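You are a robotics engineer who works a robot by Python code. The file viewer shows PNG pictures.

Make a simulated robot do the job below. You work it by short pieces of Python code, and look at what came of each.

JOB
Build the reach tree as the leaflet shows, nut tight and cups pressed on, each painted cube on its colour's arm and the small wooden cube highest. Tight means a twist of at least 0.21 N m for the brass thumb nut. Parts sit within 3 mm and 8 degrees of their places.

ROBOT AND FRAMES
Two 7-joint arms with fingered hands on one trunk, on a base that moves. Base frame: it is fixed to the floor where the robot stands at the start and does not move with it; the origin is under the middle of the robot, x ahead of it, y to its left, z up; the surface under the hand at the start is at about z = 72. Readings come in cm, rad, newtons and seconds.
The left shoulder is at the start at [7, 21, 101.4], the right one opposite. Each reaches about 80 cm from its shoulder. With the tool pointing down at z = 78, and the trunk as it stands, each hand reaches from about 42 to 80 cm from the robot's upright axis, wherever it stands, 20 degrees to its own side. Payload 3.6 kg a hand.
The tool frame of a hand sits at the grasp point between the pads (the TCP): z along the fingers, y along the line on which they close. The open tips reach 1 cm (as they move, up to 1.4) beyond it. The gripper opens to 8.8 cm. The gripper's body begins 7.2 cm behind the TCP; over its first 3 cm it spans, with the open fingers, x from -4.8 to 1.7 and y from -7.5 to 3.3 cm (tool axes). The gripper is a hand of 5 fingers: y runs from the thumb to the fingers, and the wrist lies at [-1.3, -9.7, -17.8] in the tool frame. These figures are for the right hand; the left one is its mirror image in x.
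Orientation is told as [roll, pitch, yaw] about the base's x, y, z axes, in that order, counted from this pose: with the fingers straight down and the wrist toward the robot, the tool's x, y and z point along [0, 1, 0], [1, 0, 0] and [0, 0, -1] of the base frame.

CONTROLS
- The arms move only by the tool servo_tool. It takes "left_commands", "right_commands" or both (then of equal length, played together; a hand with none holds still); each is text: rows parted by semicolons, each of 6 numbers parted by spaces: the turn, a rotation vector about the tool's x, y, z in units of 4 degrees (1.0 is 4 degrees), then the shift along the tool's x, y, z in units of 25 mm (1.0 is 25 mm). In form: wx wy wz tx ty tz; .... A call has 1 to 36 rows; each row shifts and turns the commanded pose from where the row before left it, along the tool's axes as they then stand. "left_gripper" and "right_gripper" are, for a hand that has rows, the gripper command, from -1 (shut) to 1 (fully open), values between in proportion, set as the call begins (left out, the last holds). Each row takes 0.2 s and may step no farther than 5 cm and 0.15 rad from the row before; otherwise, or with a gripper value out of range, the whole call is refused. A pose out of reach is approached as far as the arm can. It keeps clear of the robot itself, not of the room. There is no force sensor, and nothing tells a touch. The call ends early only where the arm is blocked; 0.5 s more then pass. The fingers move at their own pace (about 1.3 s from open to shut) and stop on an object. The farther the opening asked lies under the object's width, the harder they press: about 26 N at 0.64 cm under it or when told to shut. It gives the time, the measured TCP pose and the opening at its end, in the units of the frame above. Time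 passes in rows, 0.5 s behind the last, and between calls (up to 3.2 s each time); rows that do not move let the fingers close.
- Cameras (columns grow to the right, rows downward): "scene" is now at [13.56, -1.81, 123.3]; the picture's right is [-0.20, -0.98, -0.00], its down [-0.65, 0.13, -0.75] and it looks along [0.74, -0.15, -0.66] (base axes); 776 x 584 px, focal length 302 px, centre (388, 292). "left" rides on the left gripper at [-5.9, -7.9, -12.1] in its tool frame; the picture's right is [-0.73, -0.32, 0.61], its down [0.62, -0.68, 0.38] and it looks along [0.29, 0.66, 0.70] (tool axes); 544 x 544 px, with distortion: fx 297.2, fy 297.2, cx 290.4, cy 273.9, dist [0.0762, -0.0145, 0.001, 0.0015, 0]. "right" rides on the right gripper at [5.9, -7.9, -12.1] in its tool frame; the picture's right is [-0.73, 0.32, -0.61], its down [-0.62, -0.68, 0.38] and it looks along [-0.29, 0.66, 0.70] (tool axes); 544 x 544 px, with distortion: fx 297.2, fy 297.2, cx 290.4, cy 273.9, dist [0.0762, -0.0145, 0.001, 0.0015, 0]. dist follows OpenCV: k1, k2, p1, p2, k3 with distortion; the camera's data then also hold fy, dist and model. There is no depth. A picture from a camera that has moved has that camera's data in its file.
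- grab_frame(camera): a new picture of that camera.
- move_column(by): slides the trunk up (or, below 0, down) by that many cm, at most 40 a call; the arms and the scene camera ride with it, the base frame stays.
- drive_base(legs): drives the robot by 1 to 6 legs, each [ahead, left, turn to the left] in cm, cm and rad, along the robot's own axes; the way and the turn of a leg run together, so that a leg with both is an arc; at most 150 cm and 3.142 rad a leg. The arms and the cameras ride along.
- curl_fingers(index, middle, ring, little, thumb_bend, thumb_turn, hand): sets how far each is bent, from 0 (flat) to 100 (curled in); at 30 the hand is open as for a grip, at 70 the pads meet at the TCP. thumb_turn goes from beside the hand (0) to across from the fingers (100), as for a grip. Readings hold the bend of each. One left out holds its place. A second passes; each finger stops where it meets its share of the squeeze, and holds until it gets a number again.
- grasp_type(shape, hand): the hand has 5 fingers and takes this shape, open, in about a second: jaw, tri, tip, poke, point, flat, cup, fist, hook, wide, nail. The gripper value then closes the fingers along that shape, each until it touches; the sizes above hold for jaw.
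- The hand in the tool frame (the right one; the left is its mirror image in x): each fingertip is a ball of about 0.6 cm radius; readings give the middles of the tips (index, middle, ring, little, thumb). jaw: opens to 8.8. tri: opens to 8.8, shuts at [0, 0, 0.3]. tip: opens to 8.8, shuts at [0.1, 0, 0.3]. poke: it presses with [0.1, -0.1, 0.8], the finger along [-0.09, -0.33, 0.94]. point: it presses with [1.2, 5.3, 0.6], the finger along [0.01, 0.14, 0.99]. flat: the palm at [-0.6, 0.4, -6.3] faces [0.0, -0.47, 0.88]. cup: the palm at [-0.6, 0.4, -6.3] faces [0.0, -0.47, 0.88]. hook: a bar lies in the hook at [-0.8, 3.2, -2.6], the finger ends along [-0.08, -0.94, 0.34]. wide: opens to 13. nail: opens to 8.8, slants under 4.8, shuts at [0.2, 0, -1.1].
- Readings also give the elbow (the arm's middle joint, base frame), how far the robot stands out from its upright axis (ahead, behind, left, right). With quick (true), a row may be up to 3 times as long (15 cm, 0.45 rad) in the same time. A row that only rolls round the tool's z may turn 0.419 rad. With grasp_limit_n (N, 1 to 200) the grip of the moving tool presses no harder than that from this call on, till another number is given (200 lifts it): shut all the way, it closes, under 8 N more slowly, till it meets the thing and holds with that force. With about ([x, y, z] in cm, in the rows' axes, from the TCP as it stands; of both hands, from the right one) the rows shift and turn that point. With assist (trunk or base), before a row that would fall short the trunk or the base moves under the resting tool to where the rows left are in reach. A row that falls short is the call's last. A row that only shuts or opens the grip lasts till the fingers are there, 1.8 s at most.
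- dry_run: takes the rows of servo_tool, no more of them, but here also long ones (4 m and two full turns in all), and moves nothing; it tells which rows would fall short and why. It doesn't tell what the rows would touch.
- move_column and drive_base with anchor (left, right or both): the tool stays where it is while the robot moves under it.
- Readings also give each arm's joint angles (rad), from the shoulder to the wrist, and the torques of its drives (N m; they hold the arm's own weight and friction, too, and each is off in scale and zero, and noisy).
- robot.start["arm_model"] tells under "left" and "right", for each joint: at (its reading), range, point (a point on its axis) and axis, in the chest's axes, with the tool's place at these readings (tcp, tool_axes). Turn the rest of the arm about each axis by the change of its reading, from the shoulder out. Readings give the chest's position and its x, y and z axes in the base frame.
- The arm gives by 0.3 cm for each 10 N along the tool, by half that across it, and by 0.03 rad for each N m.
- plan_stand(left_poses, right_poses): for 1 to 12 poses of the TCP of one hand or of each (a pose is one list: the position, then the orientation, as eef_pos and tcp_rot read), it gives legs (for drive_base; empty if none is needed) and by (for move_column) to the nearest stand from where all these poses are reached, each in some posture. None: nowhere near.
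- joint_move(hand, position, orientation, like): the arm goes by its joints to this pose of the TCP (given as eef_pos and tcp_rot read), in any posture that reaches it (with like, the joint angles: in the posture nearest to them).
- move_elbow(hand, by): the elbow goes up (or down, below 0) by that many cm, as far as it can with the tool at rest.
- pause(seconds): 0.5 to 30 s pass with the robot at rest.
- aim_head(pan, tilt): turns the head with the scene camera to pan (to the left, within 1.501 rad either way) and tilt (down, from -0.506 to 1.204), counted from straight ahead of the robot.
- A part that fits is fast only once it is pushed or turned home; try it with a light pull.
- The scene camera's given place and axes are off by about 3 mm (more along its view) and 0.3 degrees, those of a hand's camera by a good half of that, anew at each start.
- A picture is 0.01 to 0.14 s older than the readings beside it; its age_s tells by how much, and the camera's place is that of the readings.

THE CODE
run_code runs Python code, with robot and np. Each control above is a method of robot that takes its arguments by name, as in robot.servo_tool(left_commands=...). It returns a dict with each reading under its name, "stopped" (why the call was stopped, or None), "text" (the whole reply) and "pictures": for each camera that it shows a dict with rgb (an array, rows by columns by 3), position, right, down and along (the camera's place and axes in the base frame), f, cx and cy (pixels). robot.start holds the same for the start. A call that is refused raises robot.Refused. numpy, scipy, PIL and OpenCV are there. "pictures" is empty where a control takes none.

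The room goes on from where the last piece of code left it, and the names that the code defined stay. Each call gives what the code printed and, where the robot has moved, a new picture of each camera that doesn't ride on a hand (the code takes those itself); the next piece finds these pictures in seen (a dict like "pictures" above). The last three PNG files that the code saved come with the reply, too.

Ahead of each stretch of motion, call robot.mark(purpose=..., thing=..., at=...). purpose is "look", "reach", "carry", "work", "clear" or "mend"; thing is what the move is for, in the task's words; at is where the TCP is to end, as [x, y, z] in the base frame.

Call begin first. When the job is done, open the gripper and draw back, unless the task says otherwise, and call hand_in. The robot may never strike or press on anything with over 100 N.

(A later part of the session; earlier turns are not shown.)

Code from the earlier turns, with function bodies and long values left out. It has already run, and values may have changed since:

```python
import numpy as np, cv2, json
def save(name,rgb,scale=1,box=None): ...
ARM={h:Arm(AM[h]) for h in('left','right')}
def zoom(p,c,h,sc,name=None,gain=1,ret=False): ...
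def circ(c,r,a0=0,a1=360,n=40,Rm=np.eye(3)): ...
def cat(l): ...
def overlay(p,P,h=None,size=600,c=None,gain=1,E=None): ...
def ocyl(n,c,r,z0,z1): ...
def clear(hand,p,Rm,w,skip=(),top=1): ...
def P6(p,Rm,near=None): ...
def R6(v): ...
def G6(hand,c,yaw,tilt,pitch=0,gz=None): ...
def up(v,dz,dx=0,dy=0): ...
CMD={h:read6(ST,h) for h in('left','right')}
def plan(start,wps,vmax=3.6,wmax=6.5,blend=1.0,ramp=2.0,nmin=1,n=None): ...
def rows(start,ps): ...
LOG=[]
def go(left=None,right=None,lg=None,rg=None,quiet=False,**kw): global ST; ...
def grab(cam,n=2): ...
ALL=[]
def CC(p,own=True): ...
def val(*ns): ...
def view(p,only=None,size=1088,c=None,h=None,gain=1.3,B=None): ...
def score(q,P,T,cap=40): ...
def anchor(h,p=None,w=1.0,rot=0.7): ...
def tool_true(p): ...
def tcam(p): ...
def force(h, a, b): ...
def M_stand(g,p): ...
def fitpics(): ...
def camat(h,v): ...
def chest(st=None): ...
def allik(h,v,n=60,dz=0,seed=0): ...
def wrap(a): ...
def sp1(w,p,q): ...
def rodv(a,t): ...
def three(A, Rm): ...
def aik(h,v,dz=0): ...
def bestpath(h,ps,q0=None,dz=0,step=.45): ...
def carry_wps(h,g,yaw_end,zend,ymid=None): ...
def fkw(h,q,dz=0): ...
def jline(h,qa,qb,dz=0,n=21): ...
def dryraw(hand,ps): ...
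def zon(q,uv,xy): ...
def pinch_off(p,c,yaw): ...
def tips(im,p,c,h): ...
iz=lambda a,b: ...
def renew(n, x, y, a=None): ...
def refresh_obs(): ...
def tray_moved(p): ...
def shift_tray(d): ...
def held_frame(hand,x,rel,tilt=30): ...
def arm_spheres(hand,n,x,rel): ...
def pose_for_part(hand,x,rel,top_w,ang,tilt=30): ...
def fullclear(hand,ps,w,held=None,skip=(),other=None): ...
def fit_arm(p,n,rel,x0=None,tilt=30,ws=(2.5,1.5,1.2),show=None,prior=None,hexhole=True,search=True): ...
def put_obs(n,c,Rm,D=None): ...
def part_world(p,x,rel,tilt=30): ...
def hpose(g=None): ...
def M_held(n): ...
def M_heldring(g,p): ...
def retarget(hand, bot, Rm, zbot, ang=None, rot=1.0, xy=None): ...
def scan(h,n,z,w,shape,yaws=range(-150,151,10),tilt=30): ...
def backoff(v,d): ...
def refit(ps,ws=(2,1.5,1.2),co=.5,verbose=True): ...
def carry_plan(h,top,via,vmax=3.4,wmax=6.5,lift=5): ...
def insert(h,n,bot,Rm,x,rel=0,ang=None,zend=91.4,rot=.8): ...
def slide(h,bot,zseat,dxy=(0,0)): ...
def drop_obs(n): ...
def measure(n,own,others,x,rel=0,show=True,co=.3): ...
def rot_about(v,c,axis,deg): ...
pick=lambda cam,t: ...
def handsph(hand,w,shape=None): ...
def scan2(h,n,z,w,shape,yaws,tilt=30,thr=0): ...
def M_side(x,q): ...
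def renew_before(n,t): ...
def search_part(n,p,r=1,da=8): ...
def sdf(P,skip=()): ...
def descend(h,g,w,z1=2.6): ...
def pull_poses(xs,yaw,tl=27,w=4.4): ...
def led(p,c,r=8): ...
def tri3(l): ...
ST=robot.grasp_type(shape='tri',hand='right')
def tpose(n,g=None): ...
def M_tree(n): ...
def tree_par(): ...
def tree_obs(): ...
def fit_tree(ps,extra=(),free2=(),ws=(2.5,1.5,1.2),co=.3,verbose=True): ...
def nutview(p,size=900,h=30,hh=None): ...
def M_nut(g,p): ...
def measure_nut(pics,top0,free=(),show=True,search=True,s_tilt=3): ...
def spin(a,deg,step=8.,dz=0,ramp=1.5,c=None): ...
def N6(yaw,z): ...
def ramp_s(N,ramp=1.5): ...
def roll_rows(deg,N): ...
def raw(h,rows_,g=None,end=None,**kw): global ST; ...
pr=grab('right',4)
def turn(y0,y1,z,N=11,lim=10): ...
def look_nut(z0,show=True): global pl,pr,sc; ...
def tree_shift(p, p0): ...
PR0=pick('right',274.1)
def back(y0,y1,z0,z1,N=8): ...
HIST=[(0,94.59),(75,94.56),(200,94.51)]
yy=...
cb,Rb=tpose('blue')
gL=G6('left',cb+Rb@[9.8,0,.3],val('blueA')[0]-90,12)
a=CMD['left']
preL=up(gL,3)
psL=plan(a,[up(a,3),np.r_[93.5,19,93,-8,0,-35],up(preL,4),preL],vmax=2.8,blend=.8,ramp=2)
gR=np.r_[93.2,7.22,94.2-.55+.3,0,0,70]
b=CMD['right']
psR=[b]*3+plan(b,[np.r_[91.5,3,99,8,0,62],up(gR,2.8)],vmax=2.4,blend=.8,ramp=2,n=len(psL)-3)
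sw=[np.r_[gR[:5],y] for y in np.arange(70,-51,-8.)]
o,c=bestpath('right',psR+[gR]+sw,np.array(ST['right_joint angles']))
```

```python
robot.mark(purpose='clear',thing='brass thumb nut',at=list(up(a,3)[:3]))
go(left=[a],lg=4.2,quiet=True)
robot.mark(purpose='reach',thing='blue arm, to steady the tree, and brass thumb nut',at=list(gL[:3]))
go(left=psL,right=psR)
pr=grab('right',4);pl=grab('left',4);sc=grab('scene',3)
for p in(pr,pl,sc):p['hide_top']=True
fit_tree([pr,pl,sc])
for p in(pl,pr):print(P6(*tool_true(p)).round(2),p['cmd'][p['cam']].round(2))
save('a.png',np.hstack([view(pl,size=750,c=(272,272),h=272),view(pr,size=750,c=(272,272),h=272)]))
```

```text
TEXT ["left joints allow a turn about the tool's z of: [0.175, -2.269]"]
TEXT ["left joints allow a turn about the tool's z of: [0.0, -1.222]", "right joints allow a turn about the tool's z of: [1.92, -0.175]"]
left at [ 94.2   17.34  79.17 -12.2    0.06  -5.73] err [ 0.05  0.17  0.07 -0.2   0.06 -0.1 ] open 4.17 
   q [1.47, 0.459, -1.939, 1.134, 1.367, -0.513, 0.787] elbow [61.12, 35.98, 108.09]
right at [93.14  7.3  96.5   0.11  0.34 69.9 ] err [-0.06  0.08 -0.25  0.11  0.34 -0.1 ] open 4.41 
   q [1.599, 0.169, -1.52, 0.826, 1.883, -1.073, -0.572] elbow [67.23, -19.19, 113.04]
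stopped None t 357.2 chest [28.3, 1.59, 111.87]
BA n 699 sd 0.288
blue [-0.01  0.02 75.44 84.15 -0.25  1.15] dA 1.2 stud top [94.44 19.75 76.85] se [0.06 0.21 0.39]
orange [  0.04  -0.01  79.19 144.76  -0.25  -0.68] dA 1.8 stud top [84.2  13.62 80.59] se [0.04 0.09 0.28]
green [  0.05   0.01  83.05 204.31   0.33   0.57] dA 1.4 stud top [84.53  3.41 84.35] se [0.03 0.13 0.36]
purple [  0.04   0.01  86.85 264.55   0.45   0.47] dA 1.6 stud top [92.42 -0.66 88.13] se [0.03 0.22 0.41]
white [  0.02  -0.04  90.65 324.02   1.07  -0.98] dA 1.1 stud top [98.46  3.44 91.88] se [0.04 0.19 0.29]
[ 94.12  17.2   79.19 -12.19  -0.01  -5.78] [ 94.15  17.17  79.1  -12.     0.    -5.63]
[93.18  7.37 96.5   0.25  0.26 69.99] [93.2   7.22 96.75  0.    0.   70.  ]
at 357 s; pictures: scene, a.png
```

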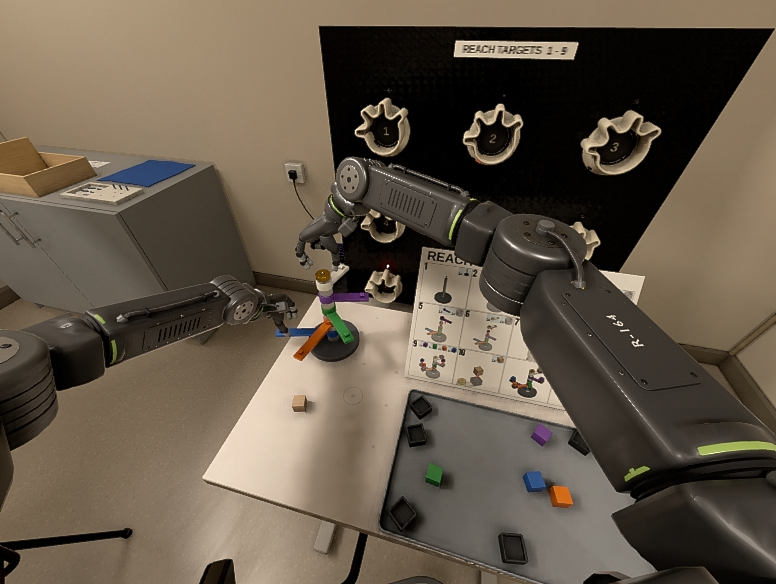

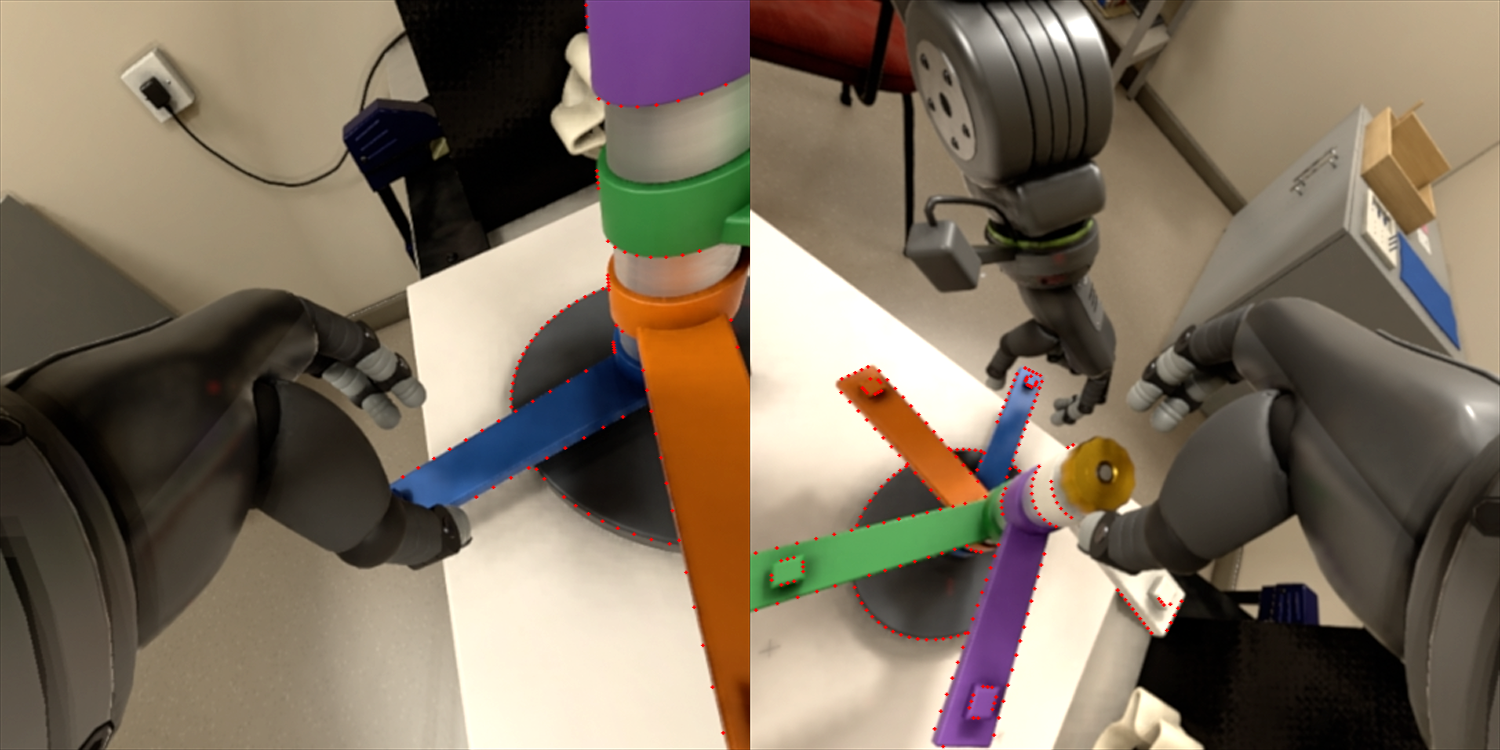

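```python
anchor('left',pl);anchor('right',pr)
bot,Rm=measure_nut([pr,sc],np.r_[93.19,7.24,94.2],search=False,s_tilt=.5,show=False);ntop=hpose()[0];print(ntop)
cb,Rb=tpose('blue');gL=G6('left',cb+Rb@[9.8,0,.3],val('blueA')[0]-90,12)
gR=np.r_[93.19,7.25,94.2-.5+.3,0,0,68]
psL=plan(CMD['left'],[gL],vmax=1,ramp=1.5,n=5);psR=plan(CMD['right'],[gR],vmax=1,ramp=1.5,n=5)
go(left=psL,right=psR)
pr=grab('right',4);pl=grab('left',4);sc=grab('scene',3)
for p in(pr,pl,sc):p['hide_top']=True
fit_tree([pr,pl,sc],verbose=False)
cb,Rb=tpose('blue');print(pinch_off(pl,cb+Rb@[9.8,0,.3],gL[5]))
bot,Rm=measure_nut([pr,sc],np.r_[93.19,7.24,94.2],search=False,s_tilt=.5,show=False);print(pinch_off(pr,hpose()[0],68))
save('a.png',np.hstack([tips(view(pl,size=750,c=(290,320),h=100),pl,(290,320),100),tips(view(pr,size=750,c=(272,320),h=100),pr,(272,320),100)]) if False else np.hstack([tips(zoom(pl,(290,320),100,3.75,gain=1.3)[0],pl,(290,320),100),tips(view(pr,size=750,c=(272,320),h=100),pr,(272,320),100)]))
```

```text
anchor left [-0.01  0.07  0.08 -0.19  0.01 -0.13]
anchor right [-0.03  0.13 -0.25  0.21  0.29 -0.04]
nut top [ 0.04 -0.03] 94.16 bot [ 0.033 -0.033] tilt [-0.2  0.1] dims [1.16 1.5  0.5 ] se [0.04 0.02 0.05 0.46 0.46]
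[93.18761195  7.27271684 94.16405217]
TEXT ["left joints allow a turn about the tool's z of: [0.0, -1.222]", "right joints allow a turn about the tool's z of: [1.92, -0.175]"]
left at [ 94.31  17.08  76.28 -12.2    0.06  -5.73] err [ 0.16 -0.05  0.2  -0.2   0.06  0.12] open 4.17 
   q [1.4, 0.422, -1.93, 1.056, 1.361, -0.471, 0.757] elbow [61.2, 34.81, 105.98]
right at [93.26  7.29 94.11  0.   -0.11 68.24] err [ 0.07  0.04  0.11  0.   -0.11  0.24] open 4.41 
   q [1.557, 0.192, -1.531, 0.871, 1.847, -1.011, -0.536] elbow [66.99, -19.9, 111.68]
stopped None t 358.6 chest [28.31, 1.59, 111.87]
[-0.04  0.11 -0.1 ]
nut top [0.04 0.01] 94.18 bot [0.032 0.013] tilt [-0.1  0.2] dims [1.16 1.5  0.5 ] se [0.03 0.02 0.04 0.45 0.45]
[0.05 0.02 0.38]
at 359 s; pictures: scene, a.png
```

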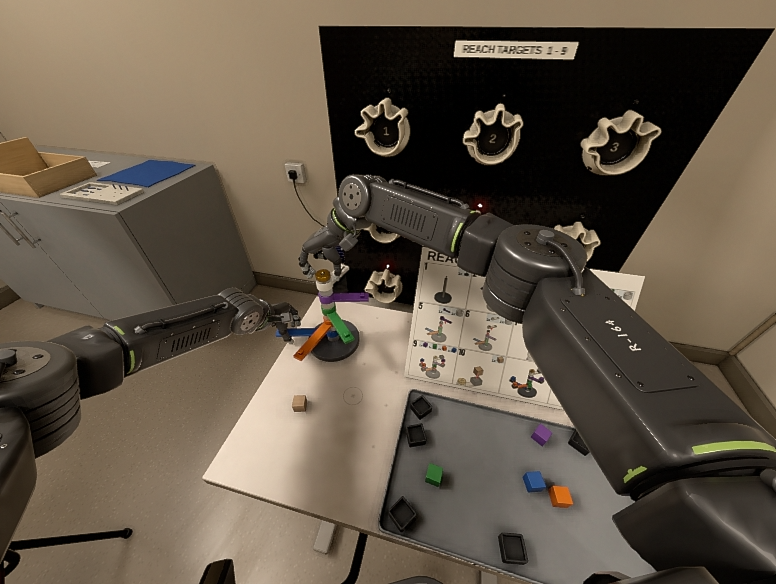

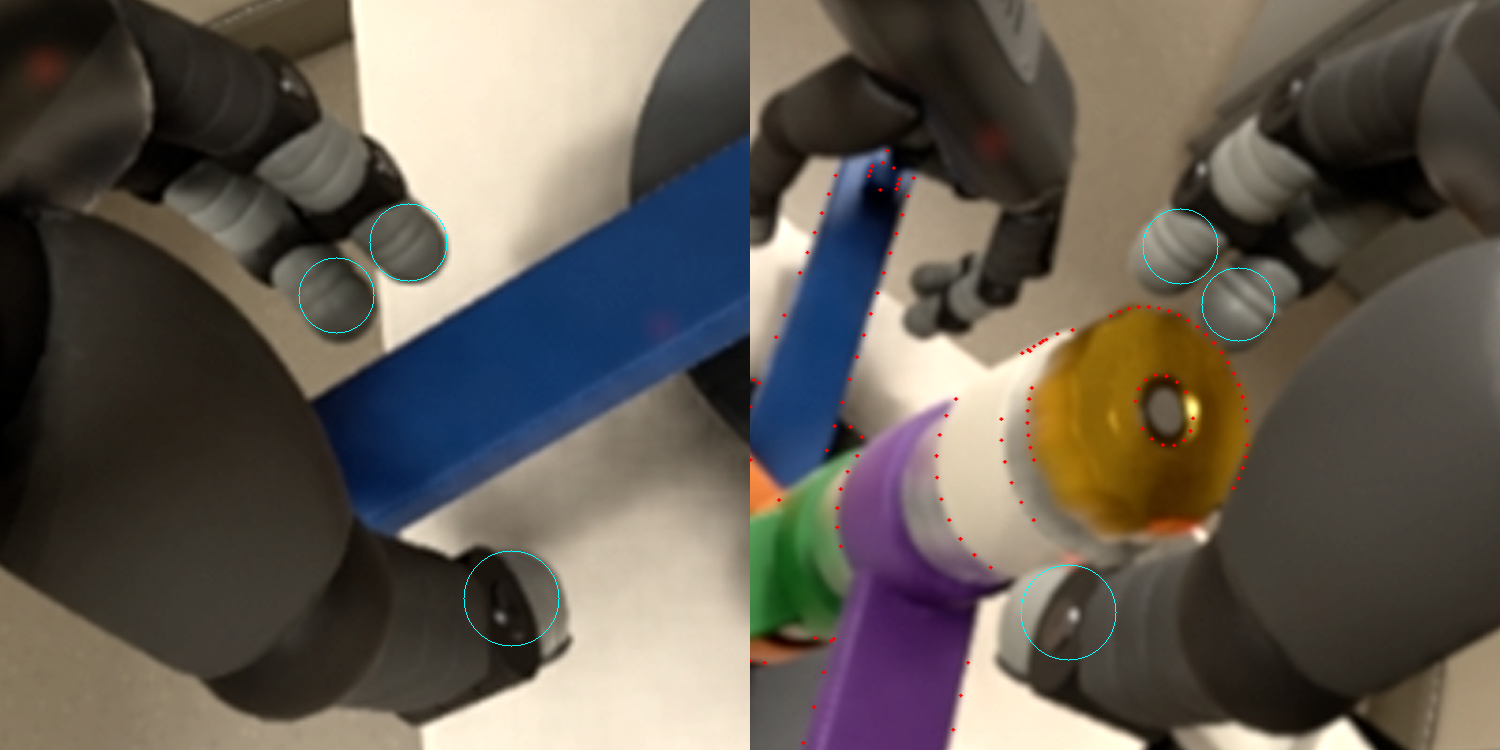

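```python
go(left=[up(CMD['left'],-.2,-.03,0)],right=[up(CMD['right'],-.12)],quiet=True)
robot.mark(purpose='work',thing='brass thumb nut',at=list(CMD['right'][:3]))
go(left=[CMD['left']],lg=0,grasp_limit_n=15,quiet=True);print(ST['left_opening'],ST['left_fingertips'])
PL0=grab('left',4);RL0=ST
ZR=CMD['right'][2]
def R6n(yaw,z):return np.r_[93.19,7.25,z,0,0,yaw]
def turnR(y0,y1,N=10,lim=14,close=True):
    raw('right',('0 0 0 0 0 0; ' if close else '')+roll_rows(y1-y0,N),g=0 if close else None,end=R6n(y1,CMD['right'][2]),grasp_limit_n=lim)
def backR(y0,y1,dz=0,N=7):
    r=roll_rows(y1-y0,N).split('; ');l=r[-1].split();l[5]=f'{dz/2.5:.4f}';r[-1]=' '.join(l)
    raw('right','0 0 0 0 0 0; '+'; '.join(r),g=4.3,end=R6n(y1,CMD['right'][2]-dz))
def lookR(z0):
    global pr,pl,sc
    pr=grab('right',4);pl=grab('left',4);sc=grab('scene',3)
    measure_nut([pr,sc],np.r_[93.19,7.25,z0],search=False,s_tilt=.5,show=False)
    print('tool',P6(*tool_true(pr),near=CMD['right'][5]).round(2),'op',ST['right_opening'],'tips',np.array(ST['right_fingertips'])[[0,1,4]].tolist(),'\n tq',ST['right_joint torques'],'left F',force('left',RL0,ST))
    return zoom(pr,(275,325),55,4.5,gain=1.2)[0]
turnR(68,-40);ims=[lookR(94.15)];RS=[ST];PRS=[pr]
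save('a.png',np.hstack([ims[0],cv2.resize(pl['rgb'],ims[0].shape[:2]),cv2.resize(PL0['rgb'],ims[0].shape[:2])]))
```

```text
TEXT ["left joints allow a turn about the tool's z of: [0.0, -1.222]", "right joints allow a turn about the tool's z of: [1.92, -0.175]"]
TEXT ["left joints allow a turn about the tool's z of: [0.0, -1.222]"]
1.48 [[-0.77, 1.23, 0.42], [0.82, 1.22, 0.31], [2.08, -0.55, -4.92], [2.94, -0.71, -5.42], [-0.03, -1.63, 0.27]]
nut top [-0.2  -0.04] 93.86 bot [-0.204 -0.039] tilt [-0. -0.] dims [1.16 1.5  0.5 ] se [0.23 0.13 0.19 0.5  0.5 ]
tool [ 93.2    7.17  93.92   0.07  -0.27 -40.48] op 1.75 tips [[0.75, 1.42, 0.26], [-0.84, 1.24, 0.24], [-0.3, -1.59, 0.19]] 
 tq [15.99, 1.25, 2.52, -5.53, -0.95, 0.16, 0.05] left F [ 0.8 -1.7 -0.6]
at 364 s; pictures: scene, a.png
```

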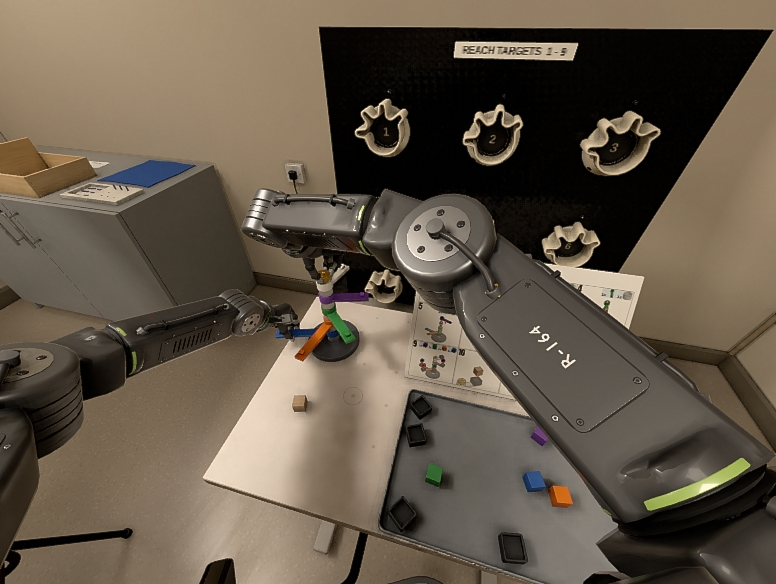

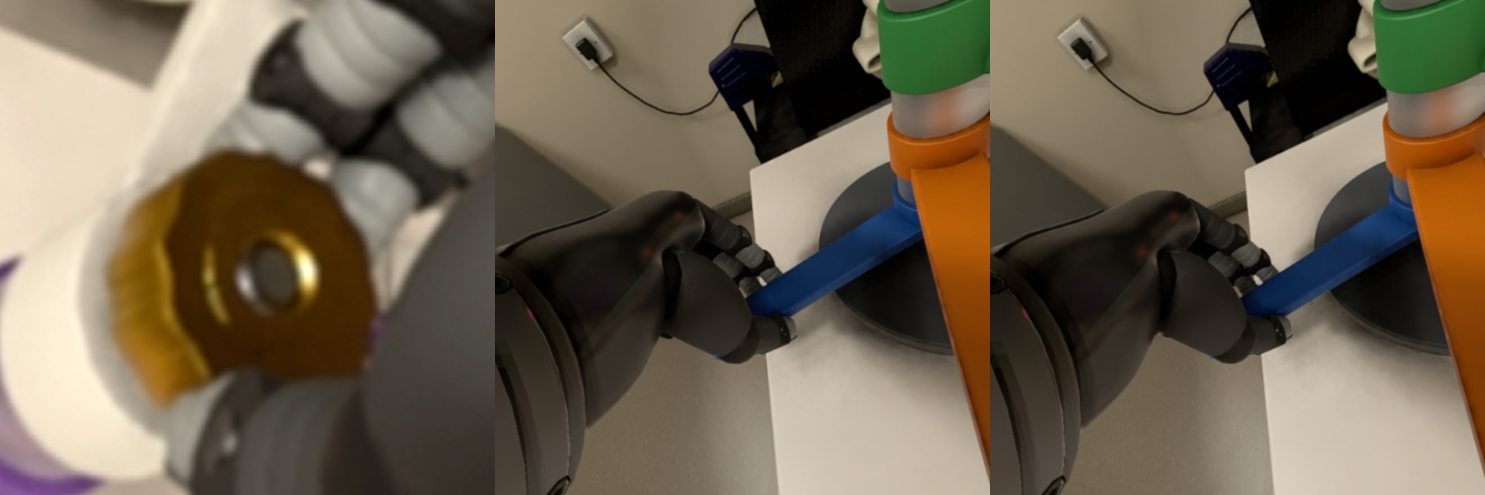

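```python
save('a.png',np.hstack([tips(zoom(pr,(275,325),60,6,gain=1.3)[0],pr,(275,325),60),zoom(sc,(325,275),20,18,gain=1.3)[0]]))
q=CC(pr);best=[]
for z in np.arange(93.9,94.35,.05):
    top=np.array([93.19,7.25,z]);d=q['position']-top;a_=np.degrees(np.arctan2(d[1],d[0]))
    best.append((z.round(2),round(float(score(q,*cat([circ(top,1.48,a_+100,a_+260,30),circ(top,.5,0,360,16)]))),0)))
print(best)
P=np.vstack([circ([93.19,7.25,94.13],1.5,0,360,48)[0],circ([93.19,7.25,94.13],.45,0,360,16)[0],circ([93.19,7.25,94.27],.3,0,360,8)[0],circ([93.19,7.25,92.95],1.5,0,360,48)[0]])
save('b.png',overlay(q,P,size=900,c=(275,325),h=60,gain=1.3));print(ST['text'])
```

```text
[(np.float64(93.9), 310.0), (np.float64(93.95), 312.0), (np.float64(94.0), 329.0), (np.float64(94.05), 314.0), (np.float64(94.1), 286.0), (np.float64(94.15), 249.0), (np.float64(94.2), 224.0), (np.float64(94.25), 195.0), (np.float64(94.3), 173.0)]
clock: 364.5
left_eef_pos: [94.23, 16.97, 76.01]
left_tcp_rot: [-0.213, 0.001, -0.099]
left_opening: 1.35
left_shape: tri
left_bend: [63.0, 65.0, 100.0, 100.0, 61.0, 100.0]
left_fingertips: [[-0.67, 1.16, 0.36], [0.82, 1.22, 0.31], [2.28, -0.38, -5.53], [3.03, -0.53, -6.05], [0.02, -1.72, 0.28]]
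left_joint angles: [1.393, 0.419, -1.929, 1.047, 1.36, -0.466, 0.757]
left_joint torques: [16.7, 1.49, 4.13, -1.13, -0.23, 0.18, -0.06]
left_elbow: [61.11, 34.9, 105.82]
right_eef_pos: [93.06, 7.17, 93.96]
right_tcp_rot: [0.002, -0.001, -0.696]
right_opening: 1.75
right_shape: tri
right_bend: [62.0, 64.0, 100.0, 100.0, 60.0, 100.0]
right_fingertips: [[0.75, 1.42, 0.26], [-0.84, 1.24, 0.24], [-2.12, -0.3, -5.5], [-3.03, -0.37, -5.96], [-0.3, -1.59, 0.19]]
right_joint angles: [1.768, -0.187, -2.068, 0.763, 1.443, -1.422, 1.73]
right_joint torques: [15.99, 1.25, 2.52, -5.53, -0.95, 0.16, 0.05]
right_elbow: [65.01, -8.88, 116.61]
right joints allow a turn about the tool's z of: [0.0, -2.094]
trunk travel left (down, up): [-65.5, 28.5]
robot x, y, heading: [28.09, 1.39, 0.064]
stands out: [72.1, 26.7, 38.6, 27.2]
chest position: [28.28, 1.64, 112.1]
chest axes: [[0.9977, 0.0671, -0.0033], [-0.0671, 0.9977, -0.0006], [0.0033, 0.0008, 1.0]]
head pan, tilt: [-0.201, 0.719]
at 364 s; pictures: a.png, b.png
```

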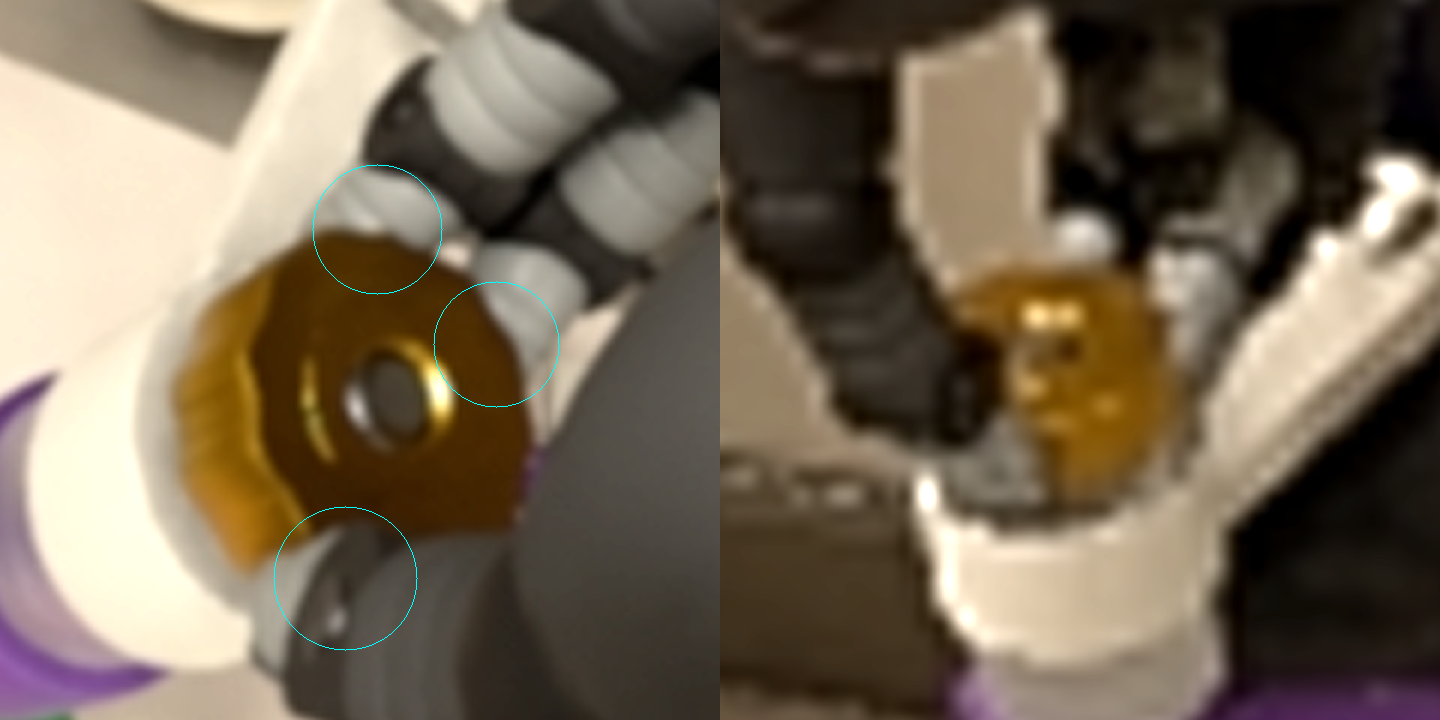

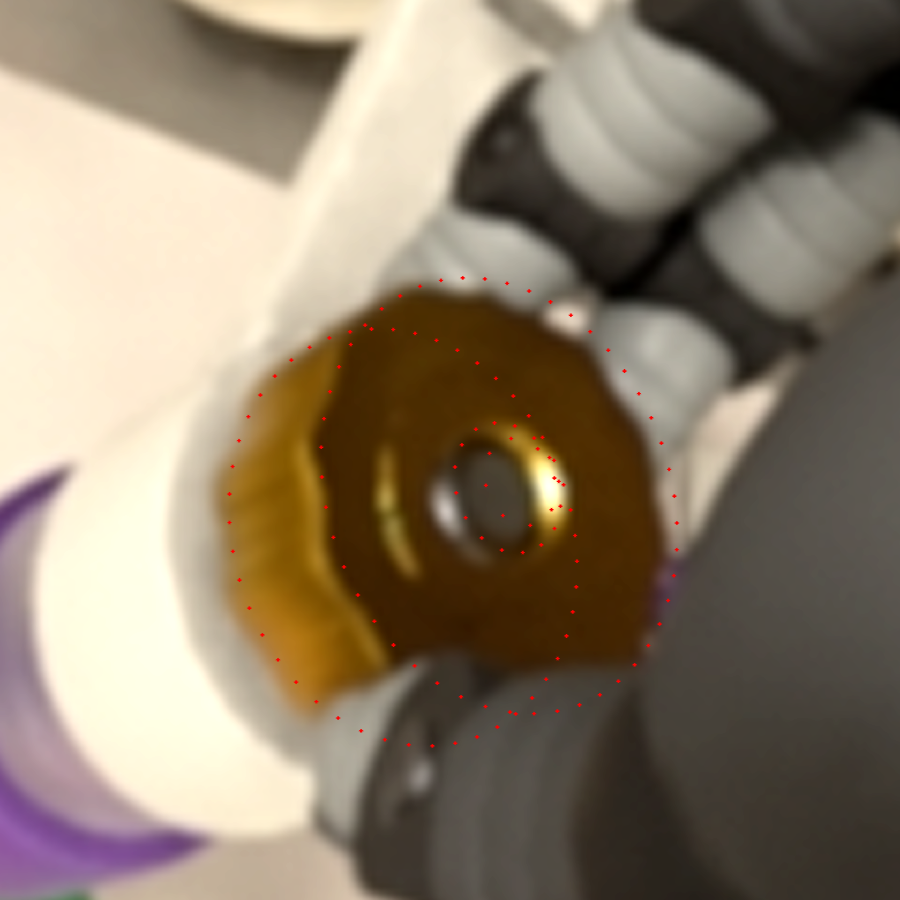

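```python
import inspect
pr=grab('right',3);sc=grab('scene',3);pl=grab('left',3)
save('a.png',np.hstack([pr['rgb'],pl['rgb']]));save('b.png',sc['rgb'],1.5)
```

```text
at 364 s; pictures: a.png, b.png
```

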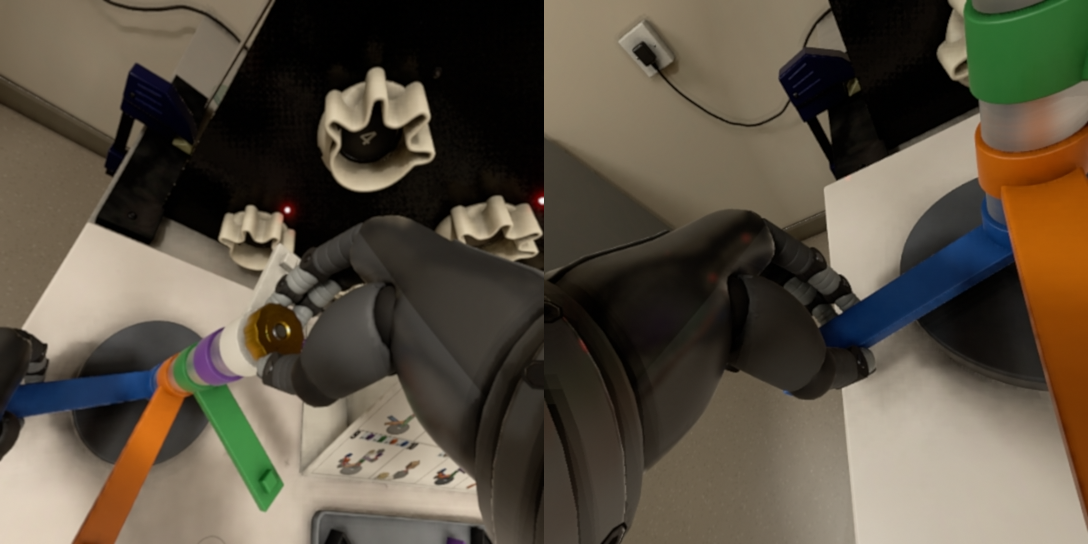

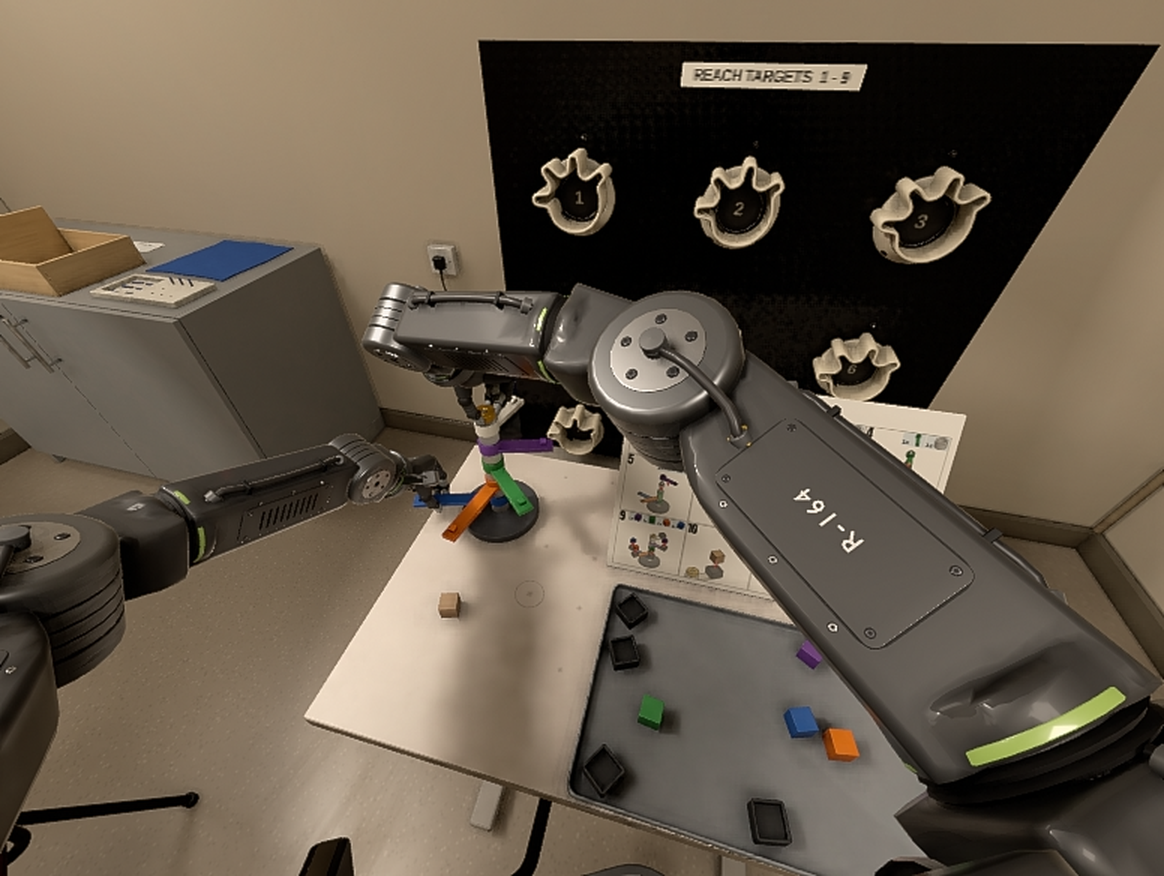

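```python
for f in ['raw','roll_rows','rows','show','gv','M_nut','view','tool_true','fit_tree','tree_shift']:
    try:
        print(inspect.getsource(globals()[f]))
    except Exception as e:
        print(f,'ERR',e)
print(ST['text'])
im=zoom(pr,(275,325),55,7,gain=1.3)[0]
save('a.png',im)
print([(i,p['cam'],round(p['st']['clock'],1) if 'clock' in p['st'] else None,p['cmd']['right'][[2,5]].round(2).tolist(),p['st']['right_opening']) for i,p in enumerate(ALL) if p['cam']=='right'][-14:])
```

```text
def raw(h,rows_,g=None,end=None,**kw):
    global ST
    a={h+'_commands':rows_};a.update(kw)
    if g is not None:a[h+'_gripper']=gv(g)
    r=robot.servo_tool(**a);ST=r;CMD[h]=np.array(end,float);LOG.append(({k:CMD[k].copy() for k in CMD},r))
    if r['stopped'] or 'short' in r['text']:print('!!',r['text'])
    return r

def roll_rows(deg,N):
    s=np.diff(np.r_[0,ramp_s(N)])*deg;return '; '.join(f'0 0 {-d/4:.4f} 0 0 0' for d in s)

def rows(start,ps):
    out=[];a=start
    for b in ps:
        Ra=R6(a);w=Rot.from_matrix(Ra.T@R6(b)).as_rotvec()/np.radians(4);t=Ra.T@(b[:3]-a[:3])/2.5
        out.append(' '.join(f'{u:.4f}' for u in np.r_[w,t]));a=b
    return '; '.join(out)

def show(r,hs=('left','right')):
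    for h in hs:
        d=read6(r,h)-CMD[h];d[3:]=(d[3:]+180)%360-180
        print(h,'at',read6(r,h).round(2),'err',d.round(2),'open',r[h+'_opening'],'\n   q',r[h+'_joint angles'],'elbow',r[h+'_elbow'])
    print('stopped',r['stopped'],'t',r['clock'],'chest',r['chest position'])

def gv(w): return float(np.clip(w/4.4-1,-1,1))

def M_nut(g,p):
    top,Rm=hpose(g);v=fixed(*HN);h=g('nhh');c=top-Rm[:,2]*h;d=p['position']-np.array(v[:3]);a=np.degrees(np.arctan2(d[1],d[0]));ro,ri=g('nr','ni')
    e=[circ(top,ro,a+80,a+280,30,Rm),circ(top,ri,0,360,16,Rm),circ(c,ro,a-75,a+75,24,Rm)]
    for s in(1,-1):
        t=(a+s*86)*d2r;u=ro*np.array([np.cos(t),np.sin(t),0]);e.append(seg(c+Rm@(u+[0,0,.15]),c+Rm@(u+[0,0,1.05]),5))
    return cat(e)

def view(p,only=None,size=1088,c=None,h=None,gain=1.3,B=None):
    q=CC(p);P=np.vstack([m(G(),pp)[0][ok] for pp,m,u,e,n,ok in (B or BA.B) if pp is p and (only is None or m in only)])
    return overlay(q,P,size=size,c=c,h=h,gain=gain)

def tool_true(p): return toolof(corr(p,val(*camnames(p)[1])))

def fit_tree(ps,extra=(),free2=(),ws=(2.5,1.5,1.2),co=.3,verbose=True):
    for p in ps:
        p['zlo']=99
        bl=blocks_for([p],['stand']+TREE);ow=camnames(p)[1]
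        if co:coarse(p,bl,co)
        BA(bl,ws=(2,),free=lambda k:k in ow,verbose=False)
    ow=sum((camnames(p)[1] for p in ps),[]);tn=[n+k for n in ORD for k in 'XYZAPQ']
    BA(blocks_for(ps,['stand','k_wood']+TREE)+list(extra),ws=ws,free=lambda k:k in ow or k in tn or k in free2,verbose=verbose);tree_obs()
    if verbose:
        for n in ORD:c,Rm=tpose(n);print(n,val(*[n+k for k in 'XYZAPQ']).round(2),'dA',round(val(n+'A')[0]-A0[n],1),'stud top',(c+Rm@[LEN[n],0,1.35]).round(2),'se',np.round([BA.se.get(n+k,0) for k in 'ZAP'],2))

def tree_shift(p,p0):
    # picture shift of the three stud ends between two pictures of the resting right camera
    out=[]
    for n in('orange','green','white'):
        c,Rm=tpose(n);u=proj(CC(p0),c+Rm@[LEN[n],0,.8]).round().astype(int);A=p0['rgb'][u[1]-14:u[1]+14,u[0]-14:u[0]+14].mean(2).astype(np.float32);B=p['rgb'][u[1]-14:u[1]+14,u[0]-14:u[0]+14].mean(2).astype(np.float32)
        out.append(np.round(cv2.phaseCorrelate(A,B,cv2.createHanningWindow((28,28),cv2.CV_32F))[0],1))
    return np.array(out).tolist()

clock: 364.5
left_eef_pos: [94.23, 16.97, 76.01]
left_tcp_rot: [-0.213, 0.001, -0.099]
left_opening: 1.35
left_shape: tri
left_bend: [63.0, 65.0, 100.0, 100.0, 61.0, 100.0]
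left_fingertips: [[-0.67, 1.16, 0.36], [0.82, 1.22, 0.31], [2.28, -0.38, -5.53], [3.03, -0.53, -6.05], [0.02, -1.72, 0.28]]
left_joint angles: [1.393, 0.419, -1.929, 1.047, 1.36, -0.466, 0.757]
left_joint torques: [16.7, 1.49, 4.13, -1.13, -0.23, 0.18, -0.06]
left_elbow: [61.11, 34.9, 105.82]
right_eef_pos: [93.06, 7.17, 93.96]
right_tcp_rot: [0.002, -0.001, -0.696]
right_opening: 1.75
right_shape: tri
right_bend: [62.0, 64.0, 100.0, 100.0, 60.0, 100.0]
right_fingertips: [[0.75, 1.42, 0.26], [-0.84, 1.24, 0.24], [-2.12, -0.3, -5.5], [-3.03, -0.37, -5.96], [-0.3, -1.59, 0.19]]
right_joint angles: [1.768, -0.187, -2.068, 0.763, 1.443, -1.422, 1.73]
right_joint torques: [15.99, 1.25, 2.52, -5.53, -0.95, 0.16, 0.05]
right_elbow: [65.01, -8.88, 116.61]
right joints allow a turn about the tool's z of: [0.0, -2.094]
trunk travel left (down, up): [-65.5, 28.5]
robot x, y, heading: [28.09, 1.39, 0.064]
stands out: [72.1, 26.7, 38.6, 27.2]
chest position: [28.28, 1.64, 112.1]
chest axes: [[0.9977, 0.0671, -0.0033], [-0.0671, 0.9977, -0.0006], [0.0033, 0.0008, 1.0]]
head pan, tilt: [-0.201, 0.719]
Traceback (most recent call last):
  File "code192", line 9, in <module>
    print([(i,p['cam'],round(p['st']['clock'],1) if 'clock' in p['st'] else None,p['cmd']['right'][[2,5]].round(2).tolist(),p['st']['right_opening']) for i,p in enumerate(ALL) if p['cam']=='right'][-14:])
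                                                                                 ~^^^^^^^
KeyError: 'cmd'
at 364 s; pictures: a.png
```

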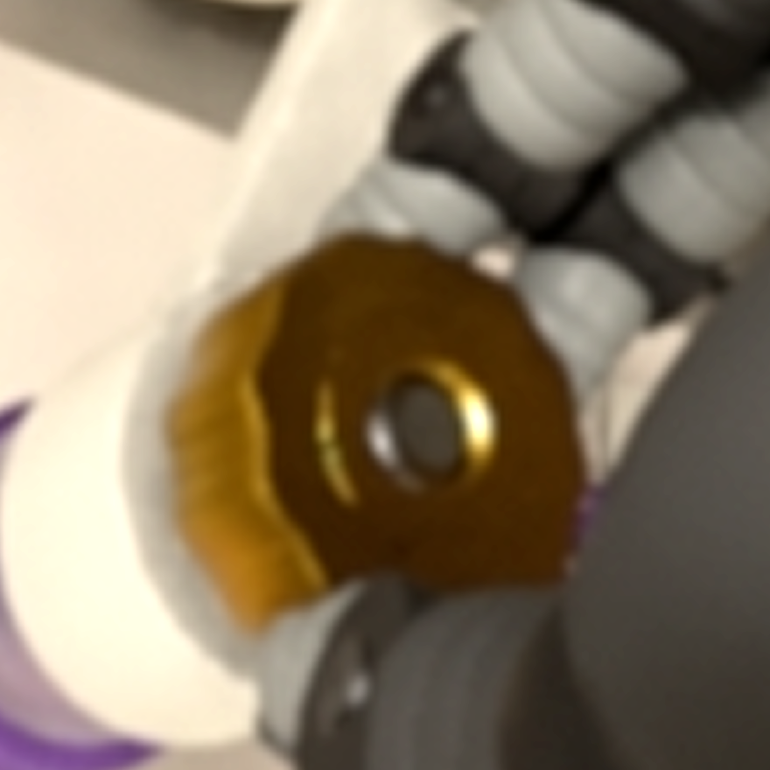

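```python
for c,r in LOG[-24:]:
    print(r['clock'],'L',c['left'][[2,5]].round(1),r['left_opening'],'R',c['right'][[2,5]].round(2),'read yaw',round(np.degrees(r['right_tcp_rot'][2]),1),r['right_opening'],np.array(r['right_fingertips'])[[0,1,4],:2].tolist(),r['right_joint torques'][4:],r['right_joint angles'][4:])
print([(i,round(p['st']['clock'],1),p['cmd']['right'][[2,5]].round(2).tolist(),p['st']['right_opening']) for i,p in enumerate(ALL) if p['cam']=='right' and 'cmd' in p][-14:])
```

```text
288.5 L [94.1 60. ] 4.44 R [97. 40.] read yaw 39.9 4.41 [[0.71, 2.82], [-0.67, 2.77], [-0.02, -2.88]] [0.38, 0.25, -0.07] [2.105, -0.948, -0.017]
292.1 L [ 94.1 -65. ] 2.51 R [97. 40.] read yaw 39.9 4.41 [[0.71, 2.82], [-0.67, 2.77], [-0.02, -2.88]] [0.43, 0.22, -0.1] [2.107, -0.946, -0.019]
295.6 L [94.1 52. ] 4.31 R [97. 40.] read yaw 39.9 4.41 [[0.71, 2.82], [-0.67, 2.77], [-0.02, -2.88]] [0.45, 0.19, -0.06] [2.105, -0.948, -0.017]
299.4 L [ 94.1 -68. ] 2.52 R [97. 40.] read yaw 39.9 4.41 [[0.71, 2.82], [-0.67, 2.77], [-0.02, -2.88]] [0.4, 0.21, -0.05] [2.105, -0.946, -0.019]
302.6 L [94.1 52. ] 4.3 R [97. 40.] read yaw 40.0 4.41 [[0.71, 2.82], [-0.67, 2.77], [-0.02, -2.88]] [0.45, 0.21, -0.12] [2.105, -0.944, -0.019]
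306.4 L [ 94.1 -68. ] 2.48 R [97. 40.] read yaw 40.0 4.41 [[0.71, 2.82], [-0.67, 2.77], [-0.02, -2.88]] [0.41, 0.2, -0.06] [2.105, -0.941, -0.023]
309.9 L [94. 52.] 4.25 R [97. 40.] read yaw 40.0 4.41 [[0.71, 2.82], [-0.67, 2.77], [-0.02, -2.88]] [0.4, 0.23, -0.11] [2.103, -0.944, -0.019]
313.7 L [ 94. -68.] 2.2 R [97. 40.] read yaw 40.0 4.41 [[0.71, 2.82], [-0.67, 2.77], [-0.02, -2.88]] [0.42, 0.21, -0.07] [2.103, -0.942, -0.021]
316.9 L [94. 52.] 4.37 R [97. 40.] read yaw 40.0 4.41 [[0.71, 2.82], [-0.67, 2.77], [-0.02, -2.88]] [0.42, 0.21, -0.13] [2.105, -0.949, -0.016]
320.8 L [ 94. -68.] 2.52 R [97. 40.] read yaw 40.0 4.41 [[0.71, 2.82], [-0.67, 2.77], [-0.02, -2.88]] [0.42, 0.2, -0.08] [2.105, -0.948, -0.017]
324.3 L [94. 52.] 4.3 R [97. 40.] read yaw 40.0 4.41 [[0.71, 2.82], [-0.67, 2.77], [-0.02, -2.88]] [0.45, 0.21, -0.12] [2.105, -0.951, -0.014]
328.2 L [ 94. -68.] 2.5 R [97. 40.] read yaw 40.0 4.41 [[0.71, 2.82], [-0.67, 2.77], [-0.02, -2.88]] [0.38, 0.21, -0.07] [2.126, -0.939, -0.024]
331.7 L [93.9 52. ] 4.25 R [97. 40.] read yaw 40.0 4.41 [[0.71, 2.82], [-0.67, 2.77], [-0.02, -2.88]] [0.46, 0.16, -0.07] [2.124, -0.939, -0.024]
335.6 L [ 93.9 -68. ] 2.35 R [97. 40.] read yaw 40.0 4.41 [[0.71, 2.82], [-0.67, 2.77], [-0.02, -2.88]] [0.41, 0.17, -0.11] [2.122, -0.932, -0.028]
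338.9 L [93.9 52. ] 4.23 R [97. 40.] read yaw 40.0 4.41 [[0.71, 2.82], [-0.67, 2.77], [-0.02, -2.88]] [0.45, 0.16, -0.07] [2.108, -0.951, -0.016]
342.7 L [ 93.9 -68. ] 2.22 R [97. 40.] read yaw 40.0 4.41 [[0.71, 2.82], [-0.67, 2.77], [-0.02, -2.88]] [0.38, 0.22, -0.08] [2.107, -0.941, -0.023]
346.2 L [93.9 52. ] 4.29 R [97. 40.] read yaw 40.0 4.41 [[0.71, 2.82], [-0.67, 2.77], [-0.02, -2.88]] [0.41, 0.27, -0.11] [2.103, -0.946, -0.019]
350.0 L [ 93.9 -68. ] 2.24 R [97. 40.] read yaw 40.0 4.41 [[0.71, 2.82], [-0.67, 2.77], [-0.02, -2.88]] [0.43, 0.2, -0.08] [2.103, -0.944, -0.019]
352.7 L [ 93.9 -68. ] 4.17 R [97. 40.] read yaw 40.0 4.41 [[0.71, 2.82], [-0.67, 2.77], [-0.02, -2.88]] [0.4, 0.22, -0.08] [2.105, -0.944, -0.021]
357.2 L [79.1 -5.6] 4.17 R [96.75 70.  ] read yaw 69.9 4.41 [[0.71, 2.82], [-0.67, 2.77], [-0.02, -2.88]] [0.38, 0.16, -0.09] [1.883, -1.073, -0.572]
358.6 L [76.1 -5.9] 4.17 R [94. 68.] read yaw 68.2 4.41 [[0.71, 2.82], [-0.67, 2.77], [-0.02, -2.88]] [0.25, 0.27, -0.1] [1.847, -1.011, -0.536]
359.1 L [75.9 -5.9] 4.17 R [93.88 68.  ] read yaw 68.2 4.41 [[0.71, 2.82], [-0.67, 2.77], [-0.02, -2.88]] [0.31, 0.2, -0.11] [1.847, -1.011, -0.539]
360.7 L [75.9 -5.9] 1.48 R [93.88 68.  ] read yaw 68.2 4.41 [[0.71, 2.82], [-0.67, 2.77], [-0.02, -2.88]] [0.27, 0.23, -0.07] [1.847, -1.011, -0.539]
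364.5 L [75.9 -5.9] 1.35 R [ 93.88 -40.  ] read yaw -39.9 1.75 [[0.75, 1.42], [-0.84, 1.24], [-0.3, -1.59]] [-0.95, 0.16, 0.05] [1.443, -1.422, 1.73]
[(190, 287.9, [97.0, 40.0], 4.41), (193, 292.1, [97.0, 40.0], 4.41), (196, 299.4, [97.0, 40.0], 4.41), (199, 306.4, [97.0, 40.0], 4.41), (202, 313.7, [97.0, 40.0], 4.41), (205, 320.8, [97.0, 40.0], 4.41), (208, 328.2, [97.0, 40.0], 4.41), (211, 335.6, [97.0, 40.0], 4.41), (214, 342.7, [97.0, 40.0], 4.41), (217, 350.0, [97.0, 40.0], 4.41), (220, 357.2, [96.75, 70.0], 4.41), (223, 358.6, [94.0, 68.0], 4.41), (227, 364.5, [93.88, -40.0], 1.75), (230, 364.5, [93.88, -40.0], 1.75)]
at 364 s; pictures: none, as the robot has not moved
```

```python
rs=[robot.grab_frame(camera='right') for _ in range(4)]
print(rs[0].keys())
for r in rs: print(r.get('clock'),r.get('right_joint torques'),r.get('left_joint torques'))
print(rs[0]['text'][:600])
t,Rm,Ps,As=ARM['right'].fk(ST['right_joint angles']);print(t,As.round(2),Ps.round(1))
```

```text
dict_keys(['stopped', 'text', 'taken', 'pictures'])
None None None
None None None
None None None
None None None
taken
[ 65.15531341   1.40011553 -17.67579546] [[ 0.   -1.    0.  ]
 [ 0.2  -0.   -0.98]
 [ 0.96  0.19  0.19]
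 [-0.26  0.47  0.84]
 [ 0.65  0.73 -0.21]
 [ 0.67 -0.43  0.6 ]
 [ 0.44 -0.41 -0.8 ]] [[  6.7 -14.1   0. ]
 [  6.7 -20.9   0.1]
 [ 15.6 -19.2   1.8]
 [ 36.1 -12.7   4.6]
 [ 44.2  -7.3   4.1]
 [ 57.1   7.2   0. ]
 [ 59.6   4.9  -4.3]]
at 364 s; pictures: none, as the robot has not moved
```

```python
def wrench(h,a,b):
    # change of the outer wrench on the TCP between readings a and b (base axes): F (N), M (N m)
    t,Rm,Ps,As=ARM[h].fk(b[h+'_joint angles']);J=np.c_[np.cross(As,(t-Ps)/100),As]
    d=np.array(b[h+'_joint torques'])-a[h+'_joint torques'];w=1/np.array([.2,.2,.12,.15,.03,.03,.03])
    A=np.r_[J*w[:,None],np.diag([1/10,1/10,1/10,1/.1,1/.1,1/1.])]
    x=-np.linalg.lstsq(A,np.r_[d*w,np.zeros(6)],rcond=None)[0];C=np.array(b['chest axes']).T
    se=np.sqrt(np.diag(np.linalg.inv(A.T@A)))
    return (C@x[:3]).round(1),(C@x[3:]).round(3),se[5].round(3)
robot.mark(purpose='work',thing='brass thumb nut',at=[93.19,7.25,93.8])
A_=ST;PRa=pr
B_=raw('right','0 0 0 0 0 0',g=4.3,end=CMD['right'])
print('right wrench while holding',wrench('right',B_,A_),'left',force('left',B_,A_),force('left',RL0,B_))
print(A_['right_joint torques'],B_['right_joint torques'],B_['right_opening'])
im1=lookR(94.1)
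save('a.png',np.hstack([zoom(PRa,(275,325),55,4.5,gain=1.2)[0],im1]))
```

```text
right wrench while holding (array([-3.7, -1.2, -0. ]), array([ 0.216, -0.075,  0.198]), np.float64(0.062)) left [ 0.9 -0.4 -1.4] [-0.1 -1.3  0.8]
[15.99, 1.25, 2.52, -5.53, -0.95, 0.16, 0.05] [15.7, 1.65, 2.86, -3.92, -0.48, -0.1, -0.07] 4.3
nut top [-0.1  -0.05] 93.93 bot [-0.096 -0.046] tilt [ 0. -0.] dims [1.16 1.5  0.5 ] se [0.24 0.24 0.19 0.5  0.5 ]
tool [ 93.24   7.18  93.83  -0.07  -0.3  -40.34] op 4.3 tips [[0.72, 2.66, 0.37], [-0.85, 2.73, 0.29], [0.04, -2.86, 0.27]] 
 tq [15.7, 1.65, 2.86, -3.92, -0.48, -0.1, -0.07] left F [-0.1 -1.3  0.8]
at 366 s; pictures: scene, a.png
```

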